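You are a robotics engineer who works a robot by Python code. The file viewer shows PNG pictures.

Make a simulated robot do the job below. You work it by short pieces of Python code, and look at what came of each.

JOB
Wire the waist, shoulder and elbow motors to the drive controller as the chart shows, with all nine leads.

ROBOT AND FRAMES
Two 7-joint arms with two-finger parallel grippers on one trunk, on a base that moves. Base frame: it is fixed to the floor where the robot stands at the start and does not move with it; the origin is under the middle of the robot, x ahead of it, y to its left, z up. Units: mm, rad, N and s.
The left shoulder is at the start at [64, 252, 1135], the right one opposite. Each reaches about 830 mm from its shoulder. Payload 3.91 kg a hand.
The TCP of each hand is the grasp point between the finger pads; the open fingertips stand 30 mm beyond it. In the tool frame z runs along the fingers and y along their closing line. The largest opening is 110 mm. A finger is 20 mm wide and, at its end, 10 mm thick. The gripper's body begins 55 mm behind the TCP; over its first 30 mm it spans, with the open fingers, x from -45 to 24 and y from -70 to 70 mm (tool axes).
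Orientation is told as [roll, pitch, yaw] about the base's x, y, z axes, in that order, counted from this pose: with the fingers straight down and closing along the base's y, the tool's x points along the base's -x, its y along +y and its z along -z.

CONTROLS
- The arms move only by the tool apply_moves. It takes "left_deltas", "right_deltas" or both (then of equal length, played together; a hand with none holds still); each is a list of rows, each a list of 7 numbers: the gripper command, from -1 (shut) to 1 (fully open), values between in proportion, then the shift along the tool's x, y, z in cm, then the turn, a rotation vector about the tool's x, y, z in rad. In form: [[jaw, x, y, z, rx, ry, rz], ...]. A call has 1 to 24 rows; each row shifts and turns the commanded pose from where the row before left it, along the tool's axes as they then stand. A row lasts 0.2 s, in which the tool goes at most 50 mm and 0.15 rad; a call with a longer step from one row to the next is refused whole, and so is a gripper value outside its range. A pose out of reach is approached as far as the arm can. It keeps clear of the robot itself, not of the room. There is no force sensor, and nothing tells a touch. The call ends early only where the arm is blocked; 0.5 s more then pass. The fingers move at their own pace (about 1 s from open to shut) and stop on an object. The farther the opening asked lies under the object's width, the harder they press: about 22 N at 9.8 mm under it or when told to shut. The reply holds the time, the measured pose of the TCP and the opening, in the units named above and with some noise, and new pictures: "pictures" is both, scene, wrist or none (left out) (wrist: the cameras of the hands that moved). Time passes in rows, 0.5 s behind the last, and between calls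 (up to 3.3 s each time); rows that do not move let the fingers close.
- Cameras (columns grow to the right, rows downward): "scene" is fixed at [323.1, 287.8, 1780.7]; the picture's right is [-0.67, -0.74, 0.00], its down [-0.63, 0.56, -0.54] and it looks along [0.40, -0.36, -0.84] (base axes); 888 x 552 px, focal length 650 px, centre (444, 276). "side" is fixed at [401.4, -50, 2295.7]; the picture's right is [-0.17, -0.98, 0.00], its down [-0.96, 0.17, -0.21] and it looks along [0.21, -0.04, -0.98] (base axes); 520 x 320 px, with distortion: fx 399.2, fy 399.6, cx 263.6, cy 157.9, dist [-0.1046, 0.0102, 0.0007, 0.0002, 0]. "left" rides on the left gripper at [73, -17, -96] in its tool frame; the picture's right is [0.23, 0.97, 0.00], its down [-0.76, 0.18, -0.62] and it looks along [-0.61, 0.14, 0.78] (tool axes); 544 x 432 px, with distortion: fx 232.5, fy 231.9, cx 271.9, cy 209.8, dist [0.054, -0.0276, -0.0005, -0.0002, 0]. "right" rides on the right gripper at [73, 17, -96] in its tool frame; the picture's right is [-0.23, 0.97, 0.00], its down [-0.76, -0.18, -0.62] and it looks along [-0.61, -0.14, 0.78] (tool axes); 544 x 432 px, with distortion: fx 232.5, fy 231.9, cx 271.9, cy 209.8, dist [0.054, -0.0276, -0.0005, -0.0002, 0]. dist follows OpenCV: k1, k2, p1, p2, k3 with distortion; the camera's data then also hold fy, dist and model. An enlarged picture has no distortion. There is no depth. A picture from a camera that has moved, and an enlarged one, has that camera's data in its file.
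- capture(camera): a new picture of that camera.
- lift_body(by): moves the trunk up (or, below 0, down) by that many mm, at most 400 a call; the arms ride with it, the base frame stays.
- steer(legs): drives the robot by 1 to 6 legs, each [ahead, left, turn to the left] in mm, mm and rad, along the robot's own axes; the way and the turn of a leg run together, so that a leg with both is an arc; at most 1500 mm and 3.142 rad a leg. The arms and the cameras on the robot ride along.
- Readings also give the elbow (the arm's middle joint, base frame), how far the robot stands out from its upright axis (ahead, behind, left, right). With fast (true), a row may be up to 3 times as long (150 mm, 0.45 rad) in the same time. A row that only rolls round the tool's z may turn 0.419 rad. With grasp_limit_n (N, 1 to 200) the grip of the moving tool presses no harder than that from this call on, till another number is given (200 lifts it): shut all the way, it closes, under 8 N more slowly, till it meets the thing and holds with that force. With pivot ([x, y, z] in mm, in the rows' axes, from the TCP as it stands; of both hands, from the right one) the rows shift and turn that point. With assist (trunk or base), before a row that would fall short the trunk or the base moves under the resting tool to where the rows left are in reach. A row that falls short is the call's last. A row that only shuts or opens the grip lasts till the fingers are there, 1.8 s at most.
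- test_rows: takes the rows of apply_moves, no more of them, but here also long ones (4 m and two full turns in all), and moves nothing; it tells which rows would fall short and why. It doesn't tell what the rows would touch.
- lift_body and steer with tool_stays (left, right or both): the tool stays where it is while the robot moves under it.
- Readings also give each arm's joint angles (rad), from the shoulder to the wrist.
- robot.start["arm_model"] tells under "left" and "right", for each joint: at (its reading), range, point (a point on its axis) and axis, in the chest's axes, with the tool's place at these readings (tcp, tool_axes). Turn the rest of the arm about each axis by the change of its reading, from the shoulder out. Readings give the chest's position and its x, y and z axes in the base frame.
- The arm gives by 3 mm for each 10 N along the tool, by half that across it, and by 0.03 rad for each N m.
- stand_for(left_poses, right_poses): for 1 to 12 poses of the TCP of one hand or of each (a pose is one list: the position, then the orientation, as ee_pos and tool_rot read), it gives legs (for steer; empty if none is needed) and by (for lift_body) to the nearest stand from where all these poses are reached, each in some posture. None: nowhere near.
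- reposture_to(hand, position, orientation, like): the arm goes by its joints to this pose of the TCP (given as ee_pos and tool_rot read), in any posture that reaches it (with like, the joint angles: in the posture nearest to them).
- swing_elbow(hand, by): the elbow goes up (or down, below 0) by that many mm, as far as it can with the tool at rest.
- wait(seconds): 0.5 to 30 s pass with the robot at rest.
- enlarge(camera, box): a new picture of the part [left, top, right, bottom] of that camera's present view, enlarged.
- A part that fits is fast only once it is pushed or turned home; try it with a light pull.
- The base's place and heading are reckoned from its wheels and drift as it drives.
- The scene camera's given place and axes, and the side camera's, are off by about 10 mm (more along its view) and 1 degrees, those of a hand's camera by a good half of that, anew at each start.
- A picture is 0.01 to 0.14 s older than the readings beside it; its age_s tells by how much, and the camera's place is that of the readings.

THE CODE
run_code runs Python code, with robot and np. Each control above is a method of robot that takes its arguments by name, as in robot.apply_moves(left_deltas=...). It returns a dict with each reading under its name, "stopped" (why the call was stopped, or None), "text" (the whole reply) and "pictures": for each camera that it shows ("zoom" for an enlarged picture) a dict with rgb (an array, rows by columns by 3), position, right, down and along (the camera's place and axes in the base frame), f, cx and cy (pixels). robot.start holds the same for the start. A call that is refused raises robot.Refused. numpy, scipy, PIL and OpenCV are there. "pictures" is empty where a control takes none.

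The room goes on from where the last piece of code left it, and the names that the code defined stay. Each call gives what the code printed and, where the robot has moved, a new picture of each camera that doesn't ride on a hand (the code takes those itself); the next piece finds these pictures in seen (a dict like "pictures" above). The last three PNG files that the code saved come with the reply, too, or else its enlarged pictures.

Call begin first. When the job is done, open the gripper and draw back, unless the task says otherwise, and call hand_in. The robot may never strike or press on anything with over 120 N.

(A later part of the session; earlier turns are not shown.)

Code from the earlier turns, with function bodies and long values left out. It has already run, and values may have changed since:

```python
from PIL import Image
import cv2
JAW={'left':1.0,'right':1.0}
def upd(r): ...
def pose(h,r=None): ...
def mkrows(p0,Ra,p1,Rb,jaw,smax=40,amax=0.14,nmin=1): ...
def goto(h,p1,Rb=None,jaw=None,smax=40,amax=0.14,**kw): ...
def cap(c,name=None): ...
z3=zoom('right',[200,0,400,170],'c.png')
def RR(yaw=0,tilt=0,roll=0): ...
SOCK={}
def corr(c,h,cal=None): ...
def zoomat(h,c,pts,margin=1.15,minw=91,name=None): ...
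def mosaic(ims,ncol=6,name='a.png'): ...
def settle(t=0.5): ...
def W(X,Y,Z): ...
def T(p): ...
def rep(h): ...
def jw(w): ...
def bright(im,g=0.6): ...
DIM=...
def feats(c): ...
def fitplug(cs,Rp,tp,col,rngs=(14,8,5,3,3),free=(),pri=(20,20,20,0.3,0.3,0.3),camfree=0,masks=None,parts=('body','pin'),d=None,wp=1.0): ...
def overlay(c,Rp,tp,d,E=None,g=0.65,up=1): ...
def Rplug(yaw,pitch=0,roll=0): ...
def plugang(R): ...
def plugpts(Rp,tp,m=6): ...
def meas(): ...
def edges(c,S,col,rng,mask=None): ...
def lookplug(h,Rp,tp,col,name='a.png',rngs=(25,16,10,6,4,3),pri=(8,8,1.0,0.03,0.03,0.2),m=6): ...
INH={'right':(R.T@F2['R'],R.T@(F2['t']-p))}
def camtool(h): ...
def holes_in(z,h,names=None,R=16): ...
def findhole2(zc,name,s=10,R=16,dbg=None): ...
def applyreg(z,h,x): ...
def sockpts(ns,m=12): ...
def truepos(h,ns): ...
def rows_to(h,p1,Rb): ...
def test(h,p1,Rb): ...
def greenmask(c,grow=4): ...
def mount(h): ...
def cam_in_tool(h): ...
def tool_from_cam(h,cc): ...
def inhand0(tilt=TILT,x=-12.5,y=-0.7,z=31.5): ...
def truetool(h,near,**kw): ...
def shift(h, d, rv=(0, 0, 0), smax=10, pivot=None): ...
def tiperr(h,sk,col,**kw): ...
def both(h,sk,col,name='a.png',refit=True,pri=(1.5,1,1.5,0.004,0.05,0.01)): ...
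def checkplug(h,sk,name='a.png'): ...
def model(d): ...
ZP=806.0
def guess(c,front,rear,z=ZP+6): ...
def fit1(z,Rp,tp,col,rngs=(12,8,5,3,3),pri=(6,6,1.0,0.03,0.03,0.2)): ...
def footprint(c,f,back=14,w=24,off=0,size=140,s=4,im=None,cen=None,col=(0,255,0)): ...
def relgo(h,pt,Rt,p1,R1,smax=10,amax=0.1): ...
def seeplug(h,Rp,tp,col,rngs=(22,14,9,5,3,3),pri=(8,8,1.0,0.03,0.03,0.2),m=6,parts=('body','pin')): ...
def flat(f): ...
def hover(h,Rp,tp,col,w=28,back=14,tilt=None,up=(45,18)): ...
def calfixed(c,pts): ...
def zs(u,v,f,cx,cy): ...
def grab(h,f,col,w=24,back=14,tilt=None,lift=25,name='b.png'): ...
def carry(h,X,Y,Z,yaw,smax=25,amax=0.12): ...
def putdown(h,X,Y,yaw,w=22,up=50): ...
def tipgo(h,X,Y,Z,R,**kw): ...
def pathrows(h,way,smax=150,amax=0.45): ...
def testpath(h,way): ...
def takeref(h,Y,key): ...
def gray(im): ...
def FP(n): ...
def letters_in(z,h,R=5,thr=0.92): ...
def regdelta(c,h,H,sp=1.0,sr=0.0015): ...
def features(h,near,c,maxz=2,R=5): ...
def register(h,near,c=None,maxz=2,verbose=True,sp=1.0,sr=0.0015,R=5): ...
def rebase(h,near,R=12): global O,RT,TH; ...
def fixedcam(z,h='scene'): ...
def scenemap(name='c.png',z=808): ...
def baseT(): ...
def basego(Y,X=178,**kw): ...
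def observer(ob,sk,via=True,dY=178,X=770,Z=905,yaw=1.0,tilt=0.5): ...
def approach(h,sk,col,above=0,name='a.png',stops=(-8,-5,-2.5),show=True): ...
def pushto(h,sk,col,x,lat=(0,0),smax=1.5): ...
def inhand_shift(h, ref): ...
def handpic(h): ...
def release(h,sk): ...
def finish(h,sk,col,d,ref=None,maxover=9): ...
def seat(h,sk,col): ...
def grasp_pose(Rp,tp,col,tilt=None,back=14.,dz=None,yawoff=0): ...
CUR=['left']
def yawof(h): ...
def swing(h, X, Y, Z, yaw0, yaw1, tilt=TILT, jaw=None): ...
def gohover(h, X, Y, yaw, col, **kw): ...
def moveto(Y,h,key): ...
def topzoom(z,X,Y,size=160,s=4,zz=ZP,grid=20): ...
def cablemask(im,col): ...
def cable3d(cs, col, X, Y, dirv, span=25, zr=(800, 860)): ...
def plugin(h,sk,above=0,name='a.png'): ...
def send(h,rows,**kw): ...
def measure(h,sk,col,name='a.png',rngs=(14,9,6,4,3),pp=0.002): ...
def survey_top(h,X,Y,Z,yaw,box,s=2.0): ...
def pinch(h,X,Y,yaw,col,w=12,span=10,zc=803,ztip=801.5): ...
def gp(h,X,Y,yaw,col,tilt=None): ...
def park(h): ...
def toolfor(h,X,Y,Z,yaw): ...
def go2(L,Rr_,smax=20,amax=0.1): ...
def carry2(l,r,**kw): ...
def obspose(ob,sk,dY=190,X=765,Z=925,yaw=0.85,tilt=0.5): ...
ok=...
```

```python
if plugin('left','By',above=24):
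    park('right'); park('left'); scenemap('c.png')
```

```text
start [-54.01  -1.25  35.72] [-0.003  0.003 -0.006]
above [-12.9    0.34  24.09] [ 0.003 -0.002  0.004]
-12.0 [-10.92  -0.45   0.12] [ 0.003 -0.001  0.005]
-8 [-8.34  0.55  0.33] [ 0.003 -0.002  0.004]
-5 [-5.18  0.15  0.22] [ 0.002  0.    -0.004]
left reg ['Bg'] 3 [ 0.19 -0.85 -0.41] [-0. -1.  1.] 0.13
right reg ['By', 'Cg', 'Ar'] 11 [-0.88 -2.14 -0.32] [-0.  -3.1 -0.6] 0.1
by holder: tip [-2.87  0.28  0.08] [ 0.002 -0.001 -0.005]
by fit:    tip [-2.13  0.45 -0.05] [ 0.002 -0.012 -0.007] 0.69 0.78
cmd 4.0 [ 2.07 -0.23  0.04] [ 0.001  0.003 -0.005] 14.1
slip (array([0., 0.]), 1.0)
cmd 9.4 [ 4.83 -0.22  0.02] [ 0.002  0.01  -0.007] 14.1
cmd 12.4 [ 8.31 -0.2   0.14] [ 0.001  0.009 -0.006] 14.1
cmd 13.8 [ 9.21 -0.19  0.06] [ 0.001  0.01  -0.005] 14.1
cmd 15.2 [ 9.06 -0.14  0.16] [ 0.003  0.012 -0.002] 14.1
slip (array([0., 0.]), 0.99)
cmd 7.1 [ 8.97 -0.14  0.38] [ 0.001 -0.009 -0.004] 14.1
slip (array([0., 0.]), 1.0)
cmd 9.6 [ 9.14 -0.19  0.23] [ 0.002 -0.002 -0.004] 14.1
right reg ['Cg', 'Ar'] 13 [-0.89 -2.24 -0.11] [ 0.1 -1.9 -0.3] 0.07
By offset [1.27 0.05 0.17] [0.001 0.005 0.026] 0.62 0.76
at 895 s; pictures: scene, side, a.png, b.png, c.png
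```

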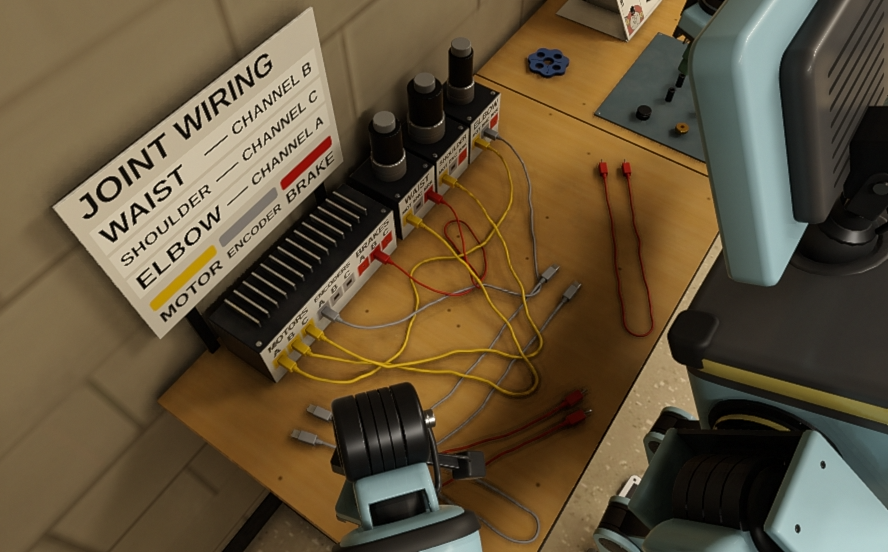

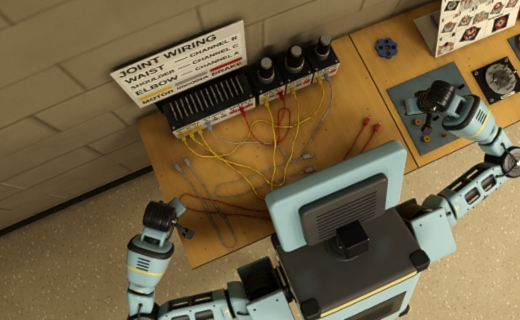

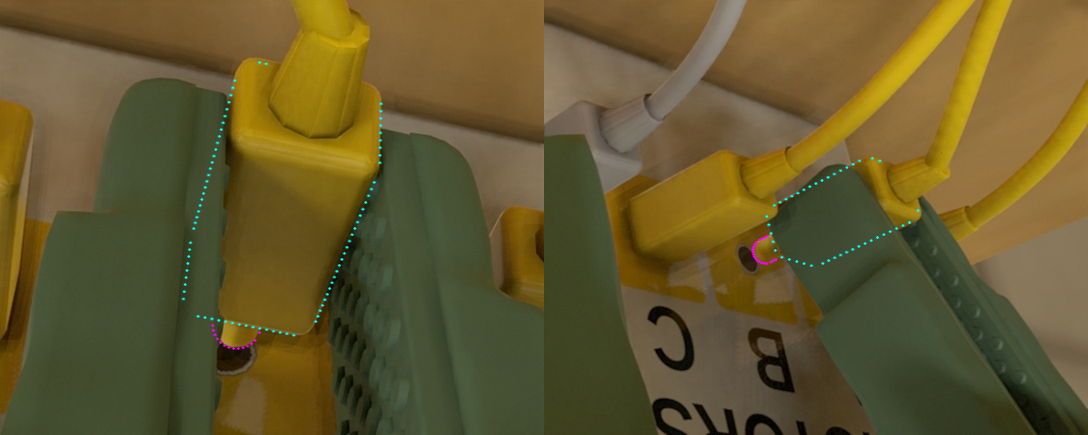

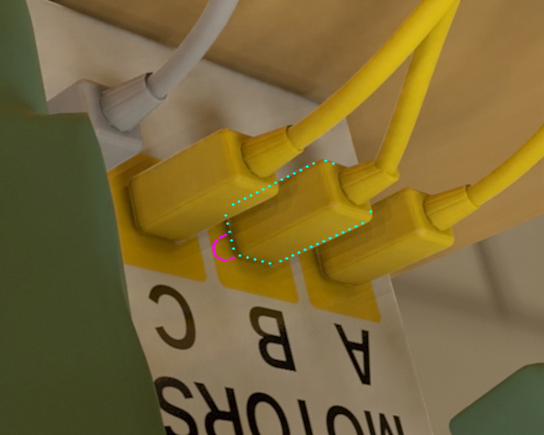

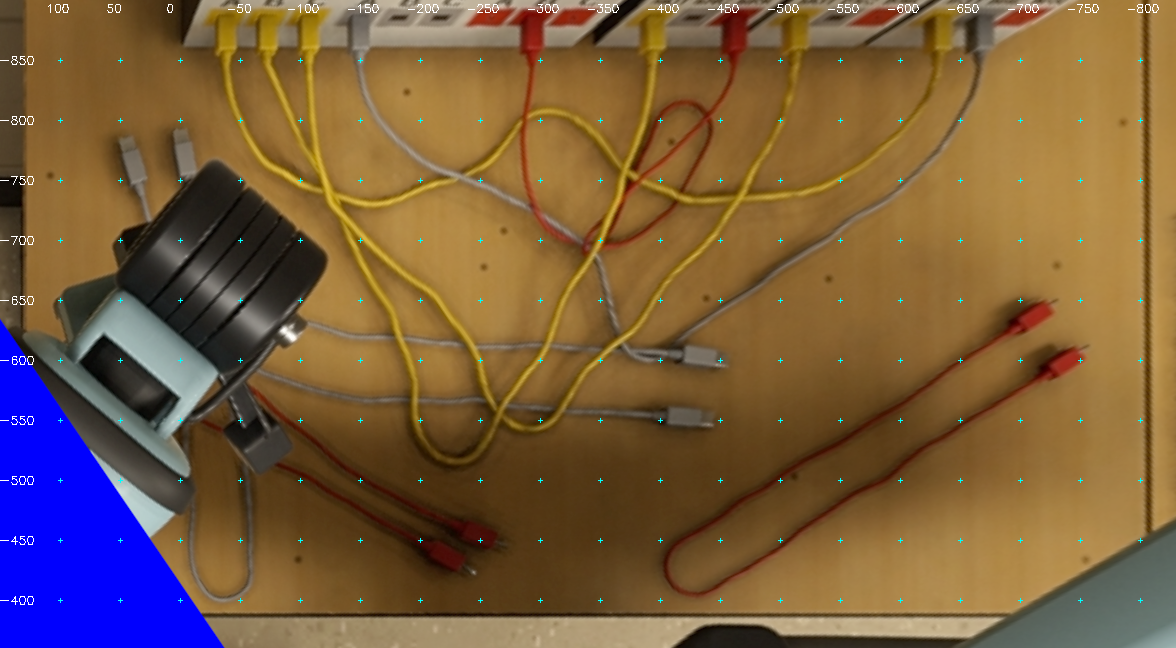

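```python
pg,Rg=gp('left',603,-440,-1.66,'g')
print('L',testpath('left',[(W(600,-300,1000),RR(-0.7,0.3)),(pg+[0,0,120],Rg),(pg,Rg),(pg+[0,0,100],Rg),(W(600,-540,1100),RR(-1.0,0.3))]))
pg,Rg=gp('right',553,-418,-1.6,'g')
print('R',testpath('right',[(pg+[0,0,120],Rg),(pg,Rg),(W(520,-660,930),RR(-1.6,0.3)),(W(560,-820,1100),RR(-1.0,0.3))]))
f=gohover('right',553,-418,-1.6,'g')
```

```text
L left hand would fall short: row 2, 3, 4, 5 (row 2: joint 7 at its end (1 is at the shoulder); short by 27.0 mm and 0.192 rad; another posture of the arm reaches the last pose; with assist the robot looks for a place from which the rows are in reach)
R every row is in reach
plug [ 551.1 -429.7  806.4] [-1.647  0.016  0.027] 0.18 0.97 135
plug [ 551.2 -430.2  805.5] [-1.651 -0.005 -0.002] 0.3 0.95 155
right T [ 552.  -407.1  852.2] roll,tilt,yaw [-0.001  0.307 -1.654] w 30.0 [2.019, 0.232, -1.868, 1.93, -1.634, 1.595, 0.204] t 900.7
at 901 s; pictures: scene, side, a.png
```

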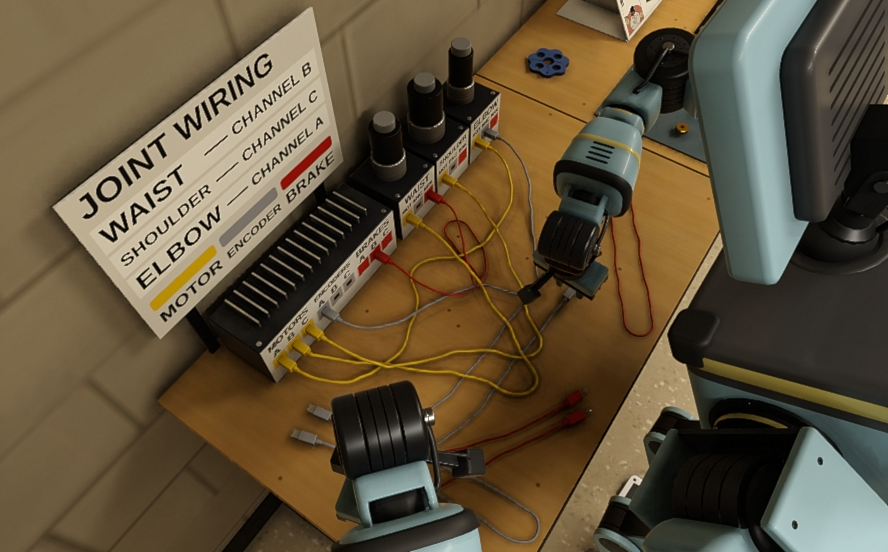

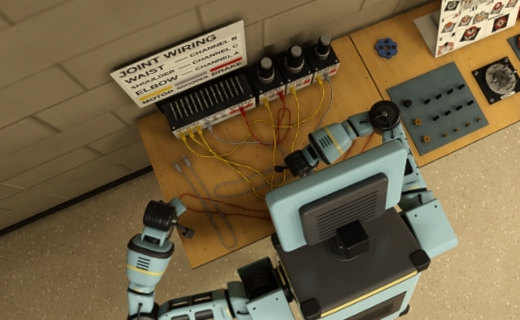

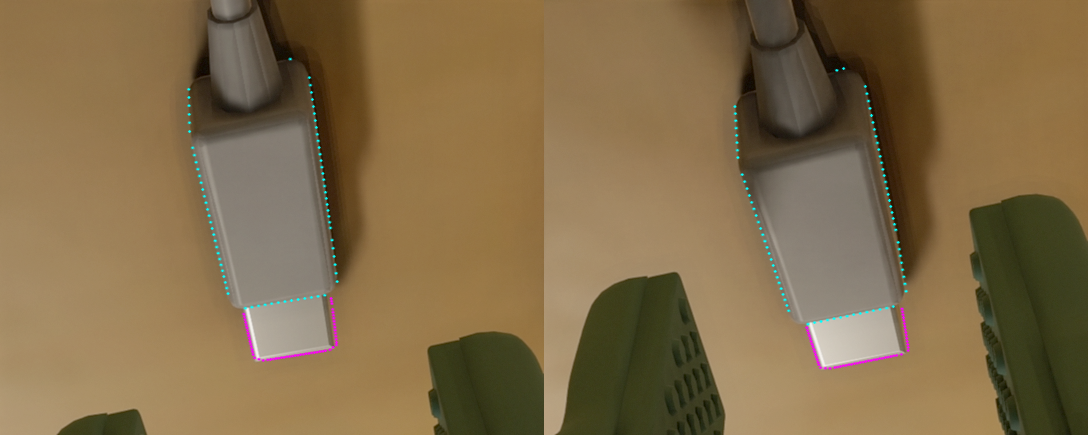

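```python
shift('right',[0,0,35],smax=20)
CUR[0]='right'; Rp=Rplug(-1.68); f=hover('right',Rp,W(603,-433,ZP)+Rp@[14,0,0],'g')
c=cap('right'); z=corr(zoomat('right',c,plugpts(f['R'],f['t'],35),1.0),'right')
mosaic([footprint(z,f,w=22,size=108),bright(z['rgb'])],2,'b.png')
```

```text
plug [ 599.2 -450.   806. ] [-1.706  0.002 -0.001] 0.12 0.96 75
plug [ 598.8 -449.9  805.7] [-1.708 -0.006 -0.012] 0.19 0.91 81
right T [ 601.8 -428.2  852.4] roll,tilt,yaw [ 0.002  0.301 -1.71 ] w 30.0 [2.018, 0.29, -1.854, 1.806, -1.639, 1.595, 0.079] t 904.3
at 904 s; pictures: scene, side, a.png, b.png
```

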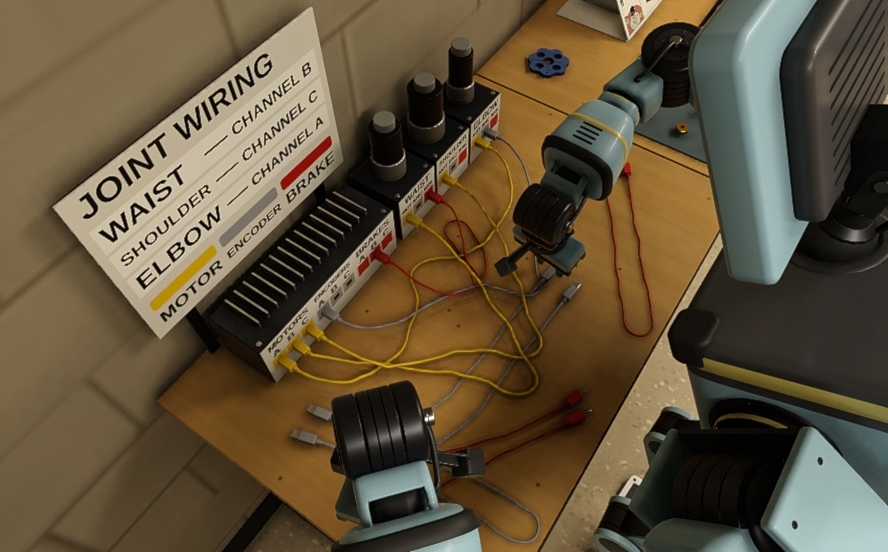

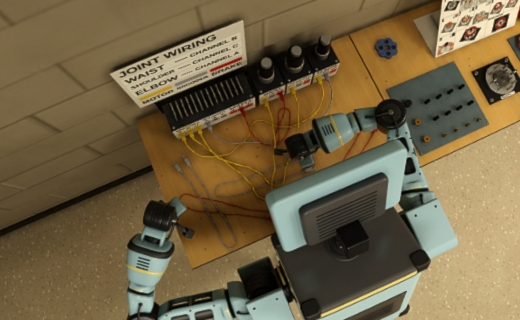

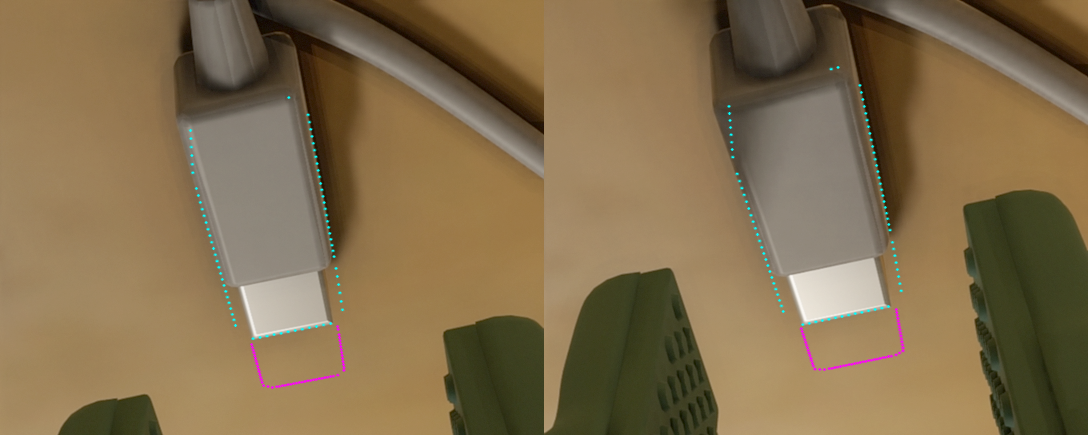

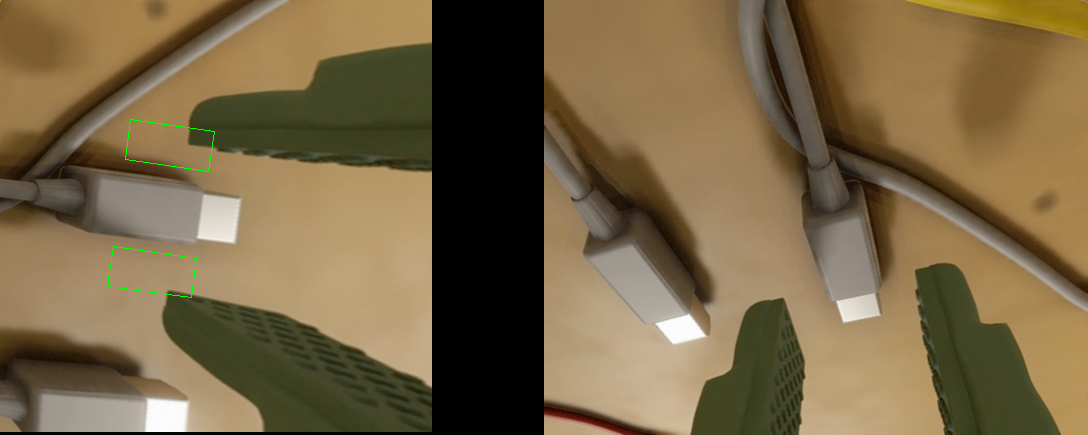

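```python
print(DIM)
print(T(f['t']),plugang(f['R']))
c=scenemap('c.png')
Image.fromarray(bright(handpic('right')['rgb'])).save('a.png')
```

```text
{'y': {'L': 27.633967967535387, 'W': 14.767774324953537, 'H': 11.946275939086046, 'r': 1.2, 'a': 2.8175008545002025, 'lp': 9.384098677337317}, 'r': {'L': 28.01144153857631, 'W': 14.7, 'H': 12.2, 'r': 1.2, 'a': 1.75, 'lp': 14.0}, 'g': {'L': 28.27633997775318, 'W': 14.898711302837786, 'H': 12.307060955440056, 'r': 1.2, 'pw': 12.195844374714762, 'ph': 7.9600860073260105, 'lp': 12.632142267548826, 'cl': 2.0, 'cw': 1.2}}
[ 598.802 -449.875  805.709] [-1.708 -0.006 -0.012]
at 904 s; pictures: c.png, a.png
```

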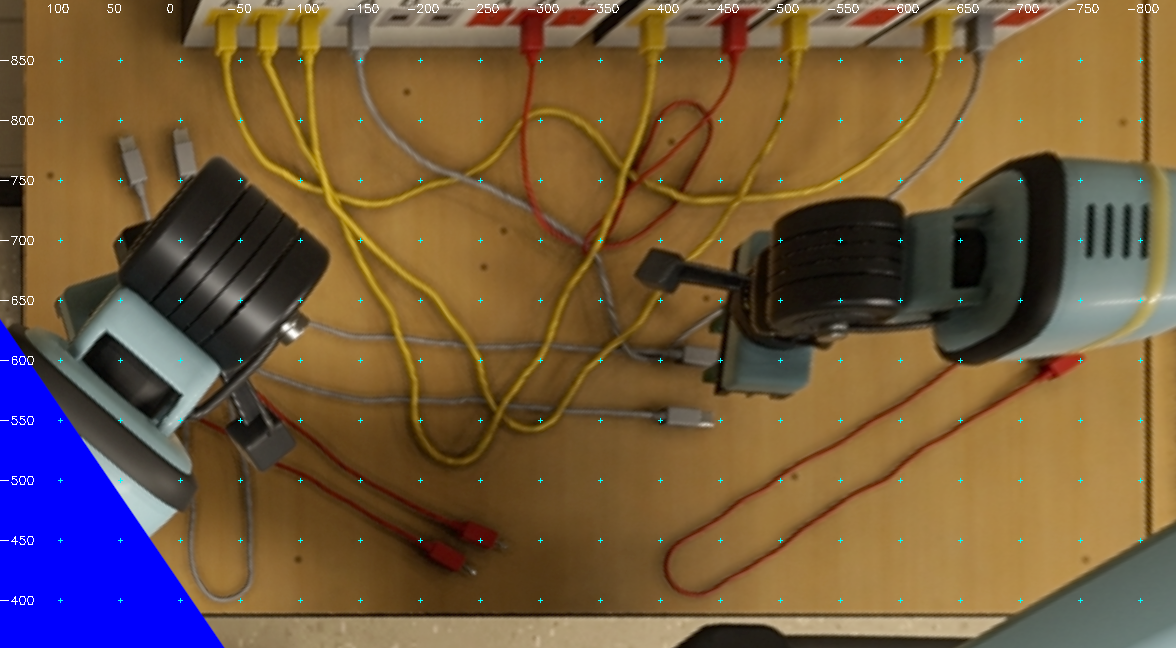

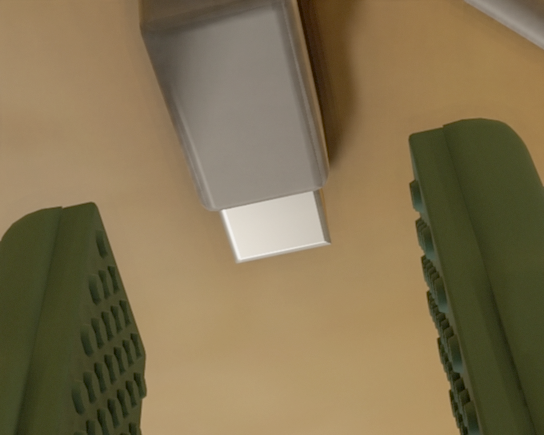

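```python
CUR[0]='right'
Rp=Rplug(-1.70); tp=W(600,-442,ZP)
f=seeplug('right',Rp,tp,'g',rngs=(16,10,6,3,3),m=14)
c=cap('right')
mosaic([f['im'],bright(c['rgb'])],2,'a.png')
```

```text
plug [ 600.  -441.4  805.2] [-1.703  0.023 -0.004] 0.17 0.96 114
at 904 s; pictures: a.png
```

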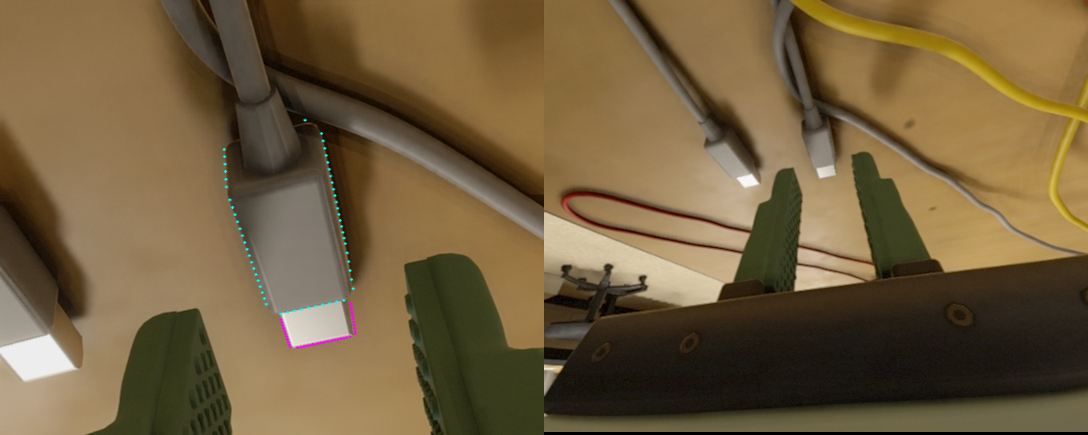

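```python
c=cap('right')
z=corr(zoomat('right',c,[W(X,Y,806) for X in (590,630) for Y in (-410,-345)],1.0),'right')
s=cap('scene')
z2=zoomat('scene',fixedcam(s),[W(X,Y,806) for X in (540,700) for Y in (-440,-300)],1.0)
mosaic([bright(z['rgb']),bright(z2['rgb'])],2,'a.png')
```

```text
at 904 s; pictures: a.png
```

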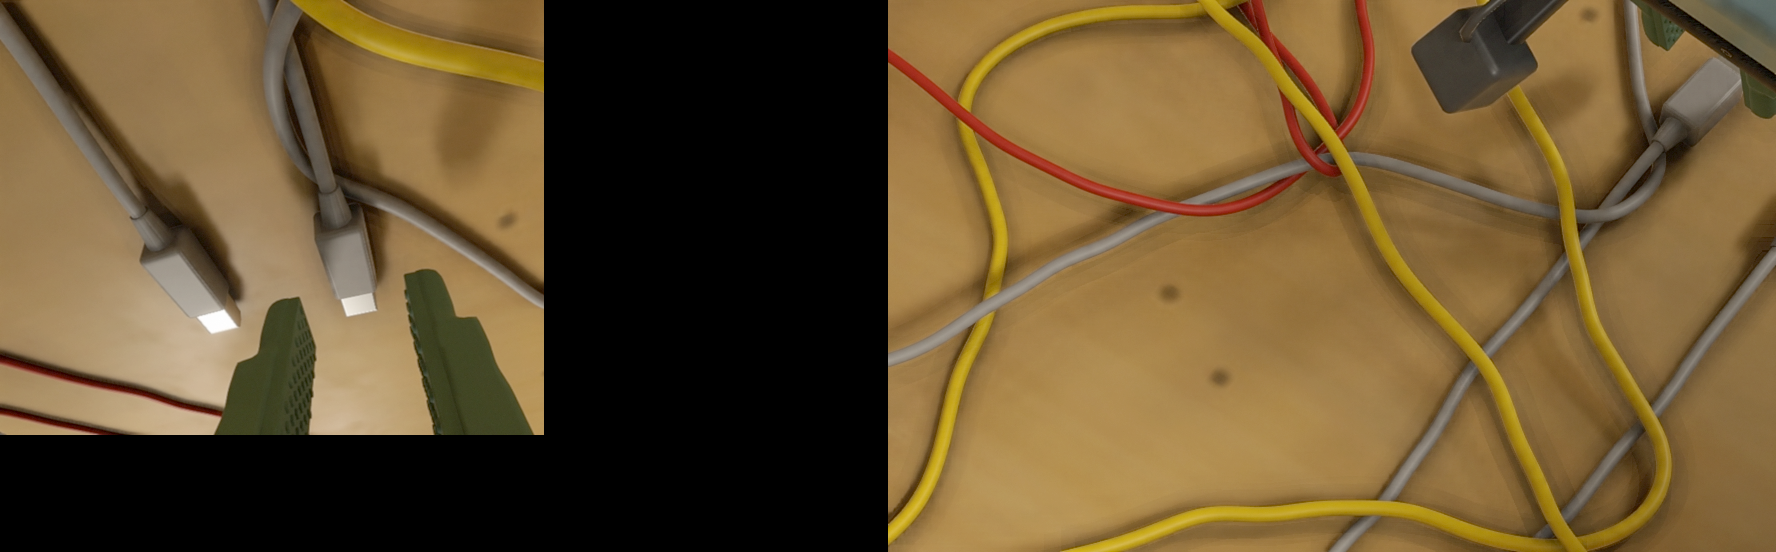

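```python
h='right'
wd=grab(h,f,'g',w=20,back=11,lift=15); print(wd)
if 12.5<wd<16:
    carry(h,600,-470,830,-1.45,smax=10); carry(h,612,-503,825,-1.05,smax=10); settle()
    scenemap('c.png')
```

```text
right T [ 602.7 -422.8  834.1] roll,tilt,yaw [ 0.003  0.303 -1.71 ] w 14.0 [1.984, 0.264, -1.873, 1.772, -1.669, 1.576, 0.079] t 907.7
14.1
at 911 s; pictures: scene, side, b.png, c.png
```

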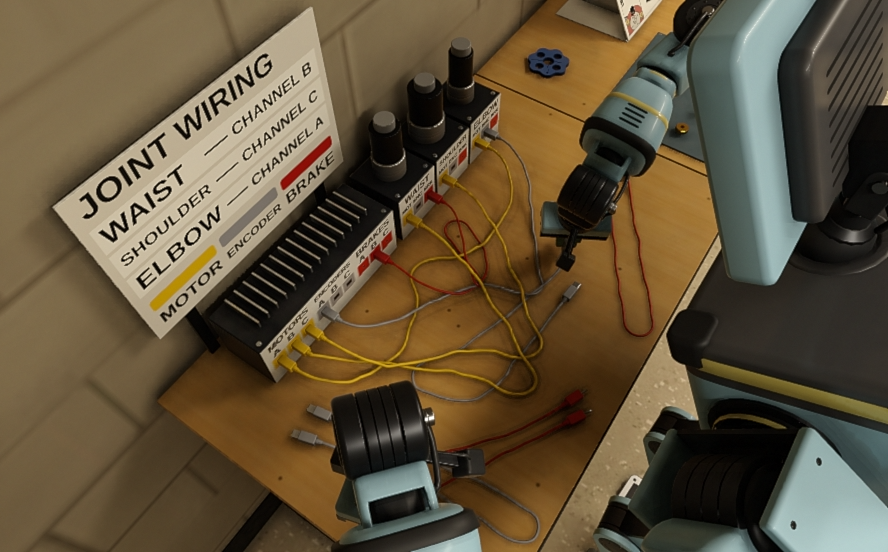

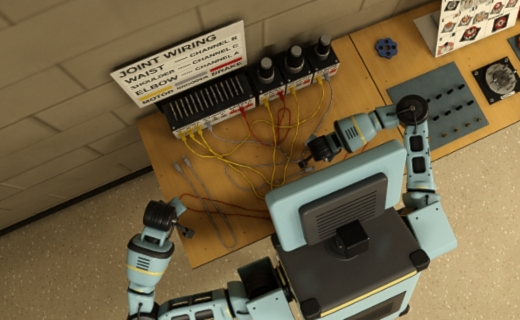

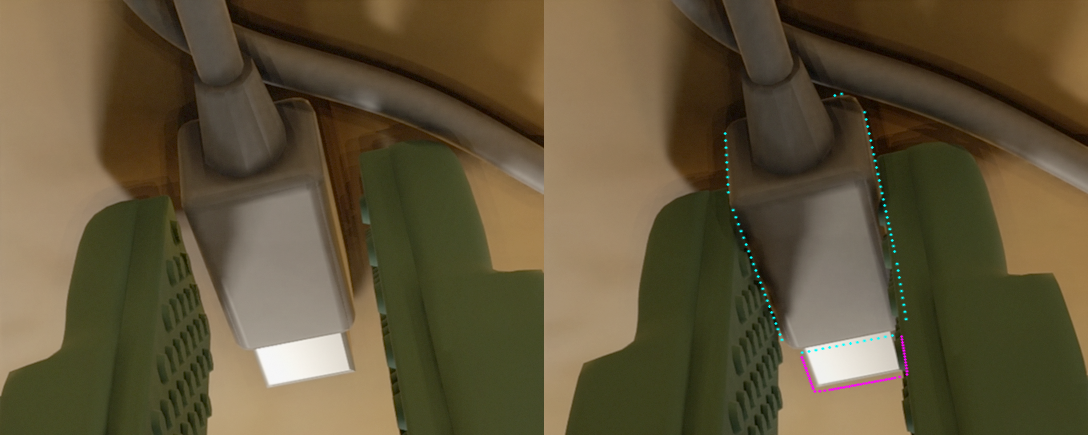

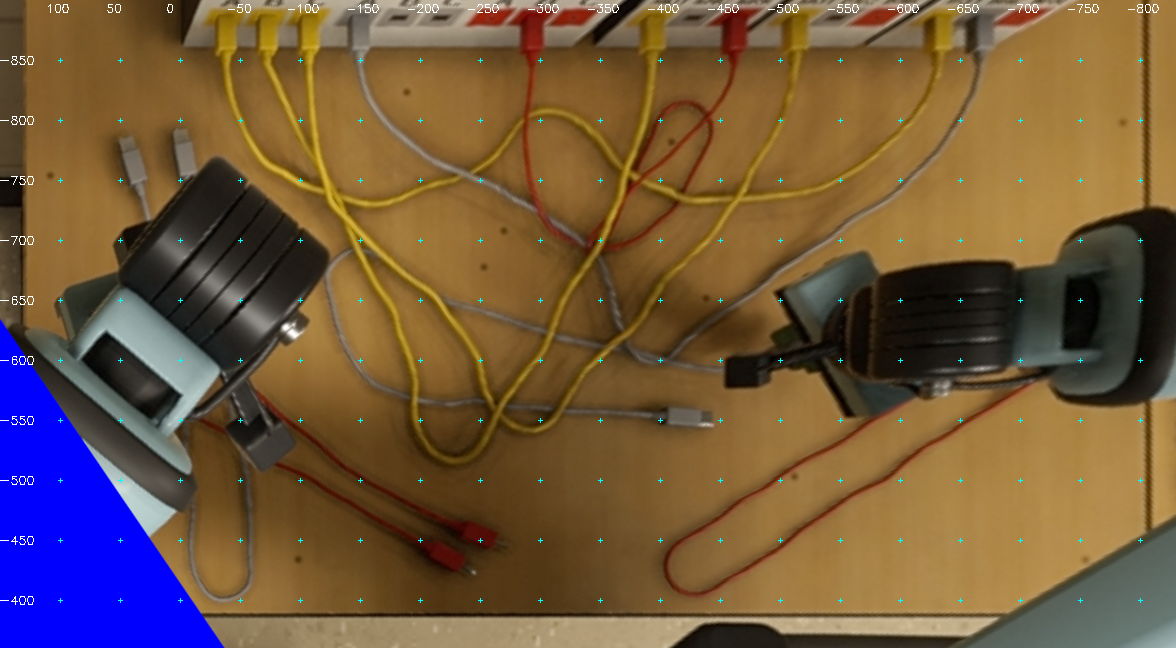

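```python
putdown('right',612,-503,-1.05); settle()
f=gohover('right',553,-416,-1.65,'g')
```

```text
plug [ 550.3 -428.1  805.3] [-1.652  0.02  -0.002] 0.13 0.94 151
plug [ 550.8 -430.8  805.2] [-1.649 -0.006  0.006] 0.3 0.93 152
right T [ 553.  -405.7  850.8] roll,tilt,yaw [-0.     0.305 -1.648] w 29.9 [2.053, 0.22, -1.902, 1.934, -1.616, 1.557, 0.204] t 920.4
at 920 s; pictures: scene, side, a.png
```

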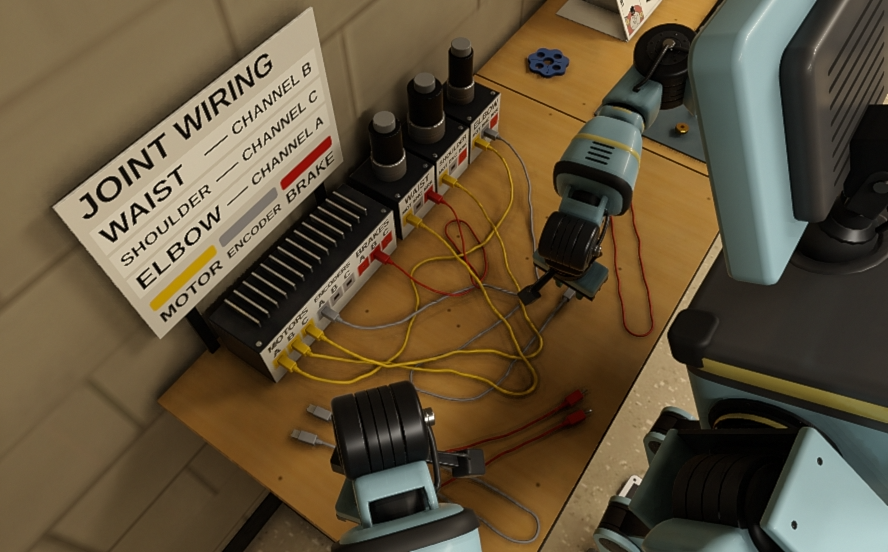

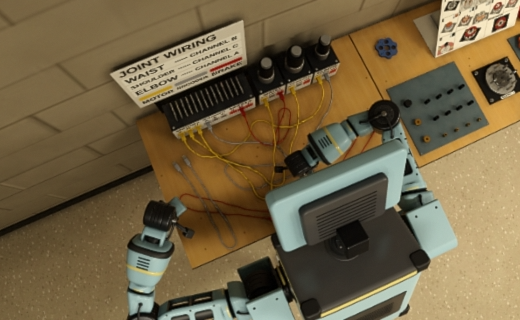

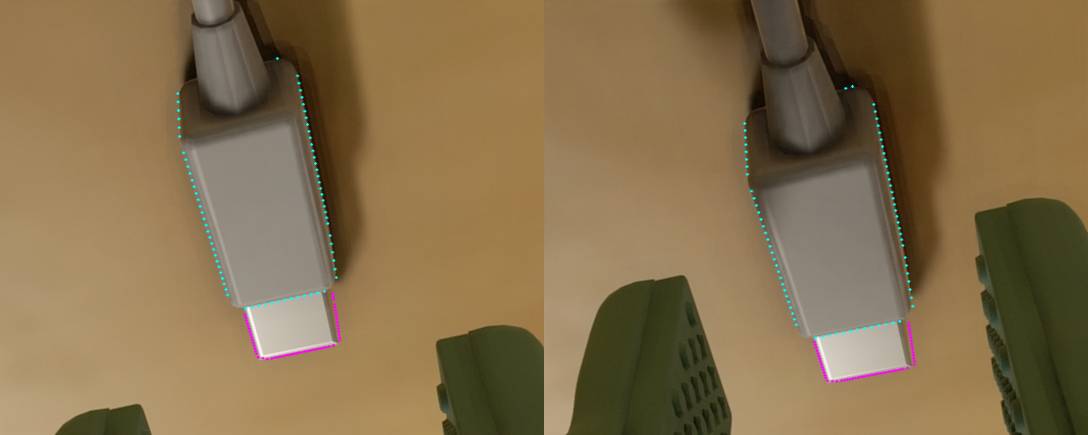

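```python
wd=grab('right',f,'g',w=24,lift=20); print(wd)
if 12.5<wd<16:
    carry('right',525,-540,860,-1.65,smax=15); carry('right',500,-680,900,-1.65,smax=15); settle()
    scenemap('c.png')
```

```text
right T [ 553.1 -407.1  833.2] roll,tilt,yaw [-0.001  0.303 -1.657] w 14.0 [2.021, 0.215, -1.927, 1.915, -1.651, 1.536, 0.211] t 923.8
14.0
at 930 s; pictures: scene, side, b.png, c.png
```

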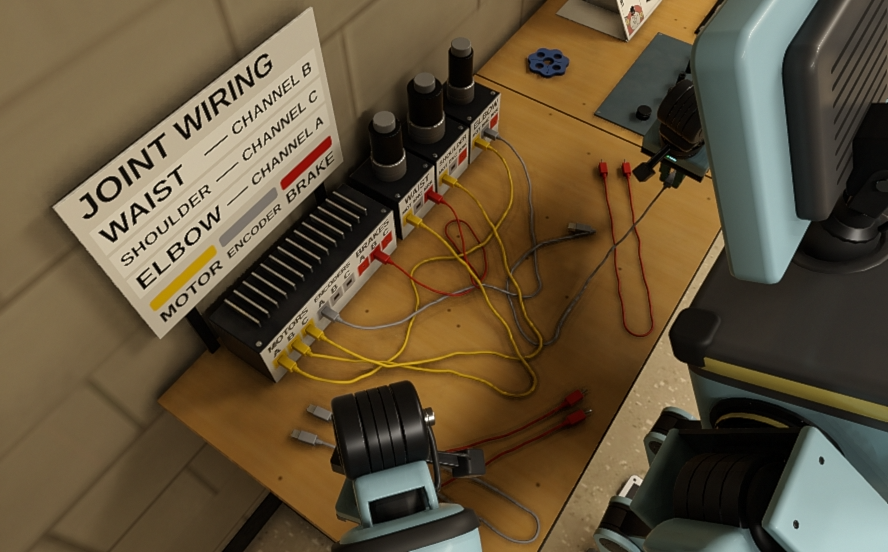

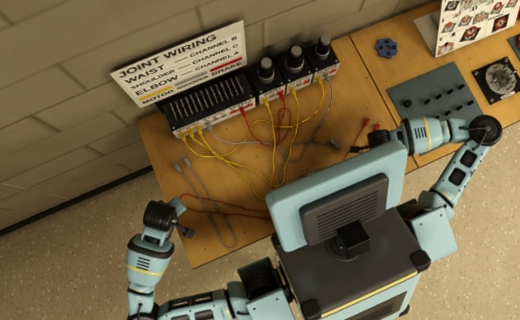

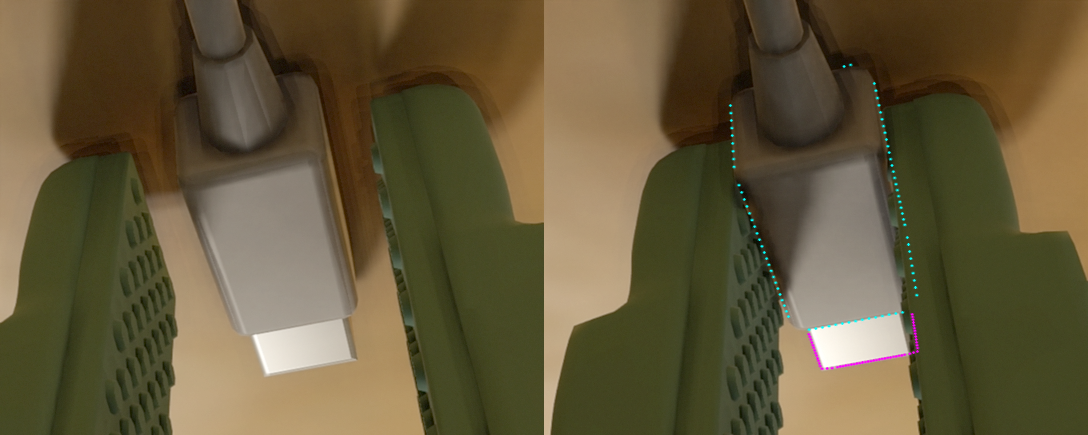

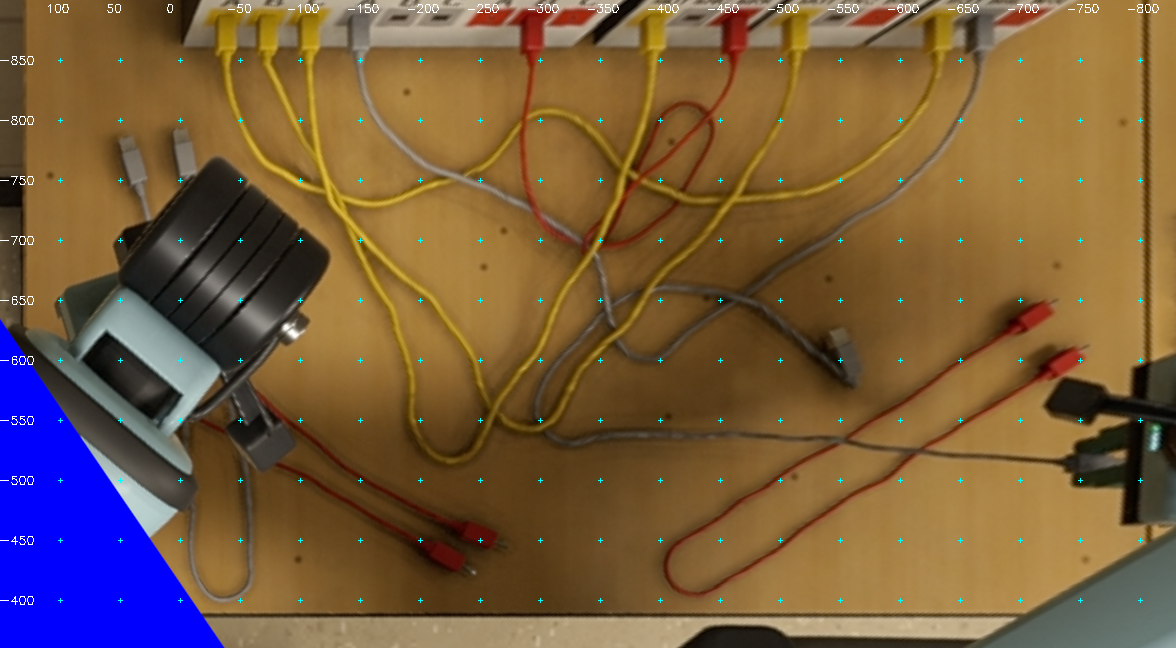

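```python
s=fixedcam(cap('scene'))
z2=zoomat('scene',s,[W(X,Y,806) for X in (570,640) for Y in (-590,-500)],1.0)
sd=fixedcam(cap('side'))
z3=zoomat('side',sd,[W(X,Y,806) for X in (570,640) for Y in (-590,-500)],1.0)
mosaic([bright(z2['rgb']),bright(z3['rgb'])],2,'a.png')
```

```text
Traceback (most recent call last):
  File "code124", line 4, in <module>
    z3=zoomat('side',sd,[W(X,Y,806) for X in (570,640) for Y in (-590,-500)],1.0)
  File "code13", line 29, in zoomat
    uv=projv(corr(c,h),np.array(pts)); lo=uv.min(0);hi=uv.max(0);m=(lo+hi)/2
             ~~~~^^^^^
  File "code13", line 9, in corr
    cal=CAL[h] if cal is None else cal
        ~~~^^^
KeyError: 'side'
at 930 s; pictures: 2290_zoom.png
```

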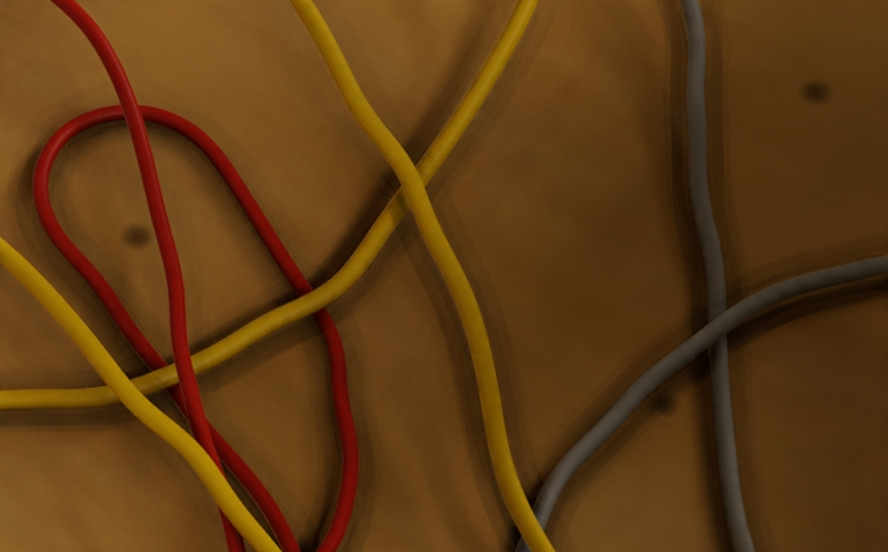

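```python
z=robot.enlarge(camera='scene',box=[540,205,620,255])['pictures']['zoom']
Image.fromarray(bright(z['rgb'])).save('a.png')
```

```text
at 930 s; pictures: a.png
```

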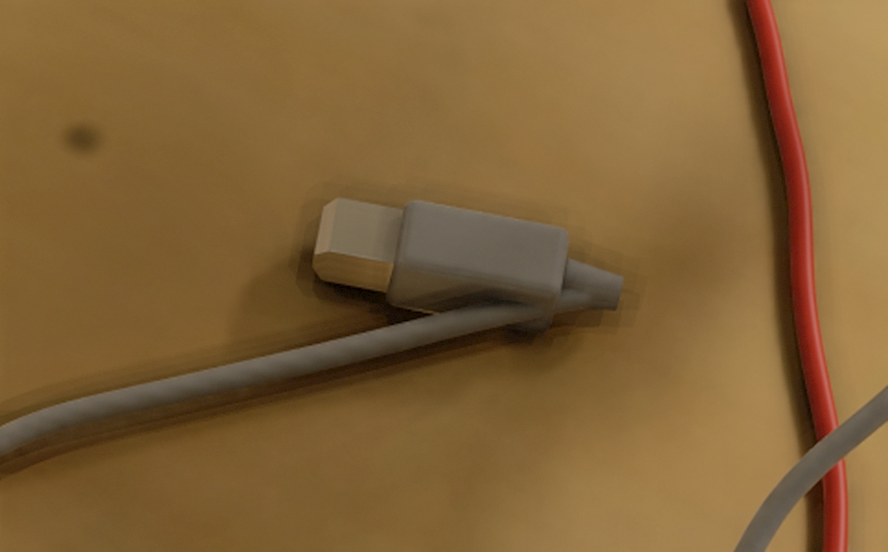

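```python
print(testpath('left',[(W(600,-200,1050),RR(0,0.2)),(W(600,-520,960),RR(-0.3,0.2)),(W(600,-520,880),RR(-0.3,0.2))])[:600])
print(testpath('left',[(W(600,-200,1050),RR(0,0.2)),(W(630,-500,960),RR(-1.0,0.0)),(W(630,-500,832),RR(-1.0,0.0))])[:600])
print(testpath('left',[(W(600,-200,1050),RR(0,0.2)),(W(630,-500,960),RR(1.0,0.0)),(W(630,-500,832),RR(1.0,0.0))])[:600])
```

```text
every row is in reach
every row is in reach
every row is in reach
at 930 s; pictures: scene, side
```

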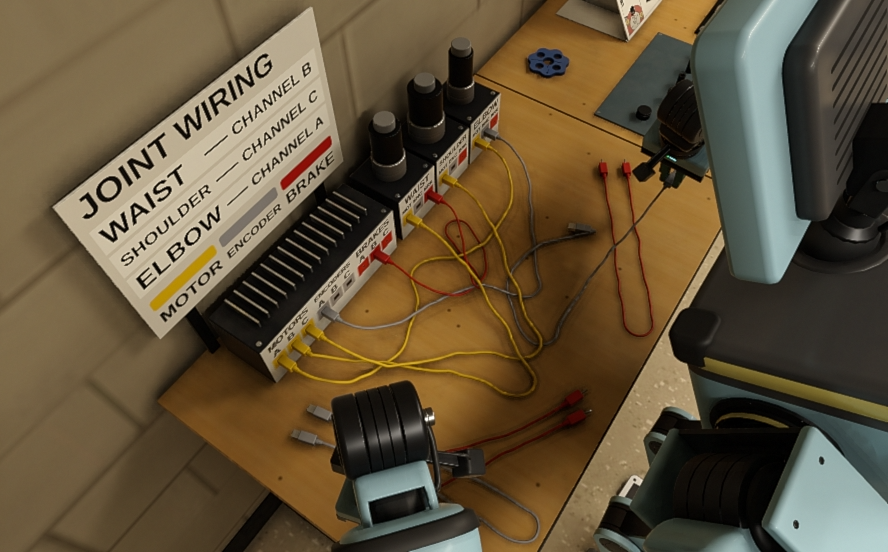

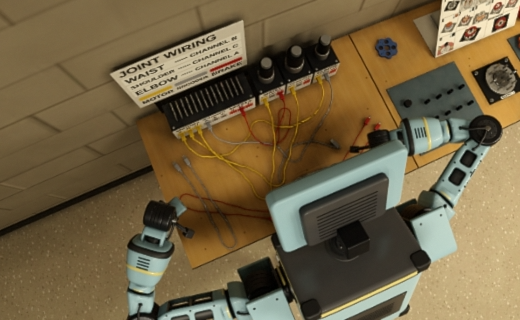

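```python
CUR[0]='left'
goto('left',W(600,-200,1050),RR(0,0.2),jaw=jw(32)); goto('left',W(620,-500,960),RR(-0.6,0.1)); goto('left',W(630,-530,890),RR(-0.9,0.1)); settle(); rep('left')
c=cap('left'); z=corr(zoomat('left',c,[W(610+a,-530+b,806) for a in(-50,50) for b in (-50,50)],1.0),'left')
mosaic([bright(z['rgb']),topzoom(z,610,-530,size=108)],2,'a.png')
```

```text
left T [ 628.4 -530.6  890.8] roll,tilt,yaw [ 0.001  0.098 -0.895] w 32.0 [1.948, -0.283, -1.637, 1.155, -1.689, 1.415, -2.571] t 936.1
at 936 s; pictures: scene, side, a.png
```

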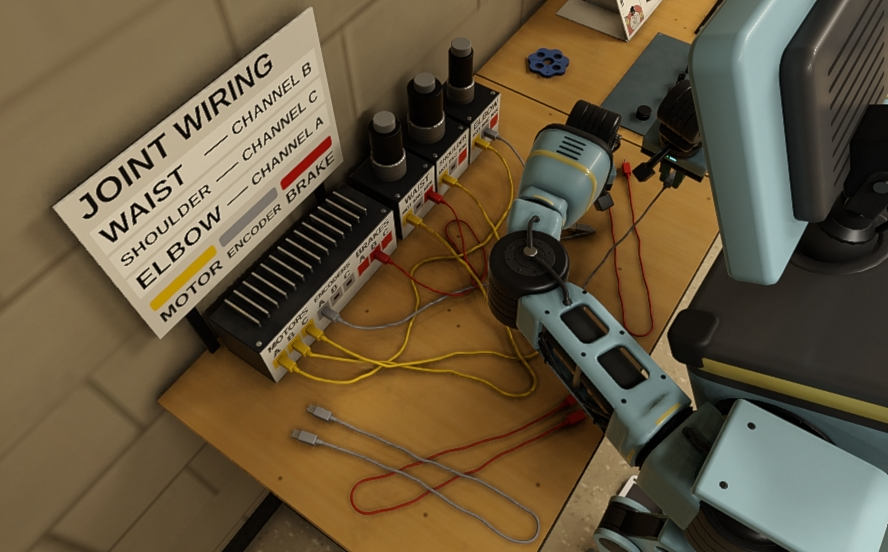

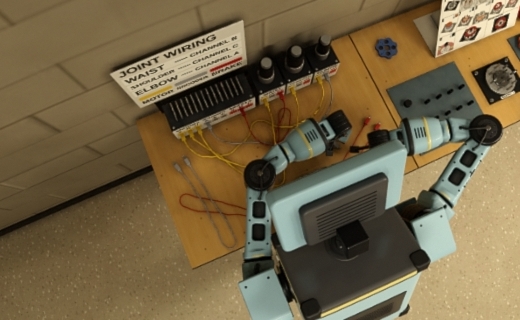

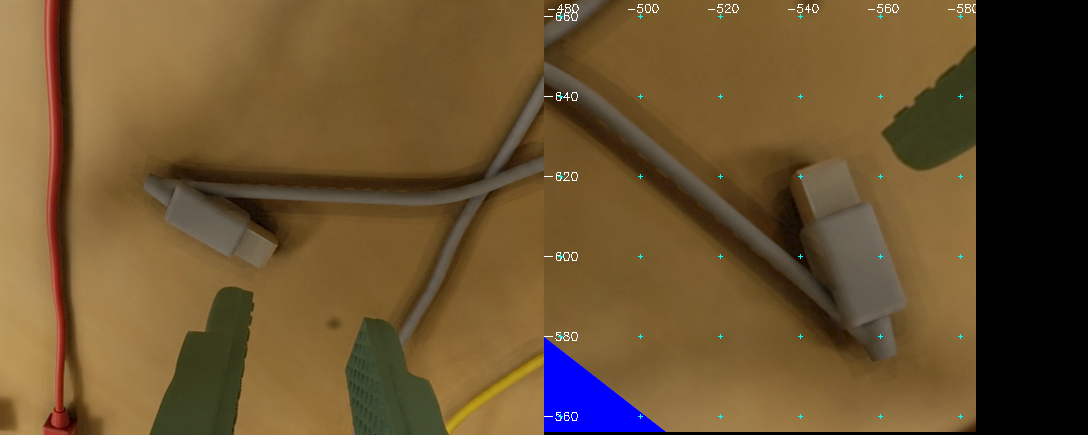

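```python
c=cap('left'); z=corr(zoomat('left',c,[W(605+a,-552+b,806) for a in(-25,25) for b in (-15,15)],1.0),'left')
z2=robot.enlarge(camera='scene',box=[280,398,345,450])['pictures']['zoom']
z3=robot.enlarge(camera='scene',box=[318,268,368,318])['pictures']['zoom']
def rs(im,h=435): return cv2.resize(im,(int(im.shape[1]*h/im.shape[0]),h),interpolation=cv2.INTER_AREA)
Image.fromarray(np.hstack([bright(z['rgb']),rs(bright(z2['rgb'])),rs(z3['rgb'])])).save('a.png')
```

```text
at 936 s; pictures: a.png
```

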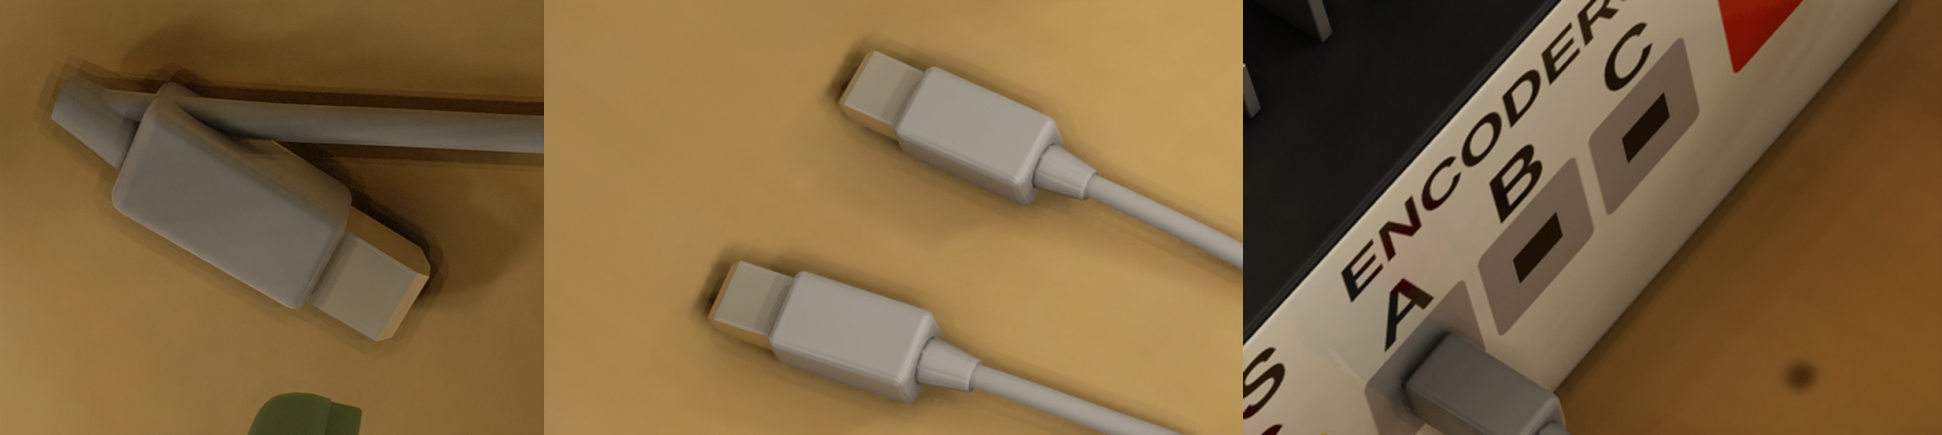

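```python
wd,ims=pinch('left',614,-514,0.87,'g',w=12,span=8,zc=803)
mosaic(ims,2,'a.png'); rep('left')
```

```text
[ 617.1 -516.6  803. ] 8.4
3.8
left T [ 615.5 -516.9  830.3] roll,tilt,yaw [-0.001 -0.003  0.866] w 3.8 [1.815, -0.297, -1.665, 1.098, -1.749, 1.449, -0.84] t 944.1
at 944 s; pictures: scene, side, a.png
```

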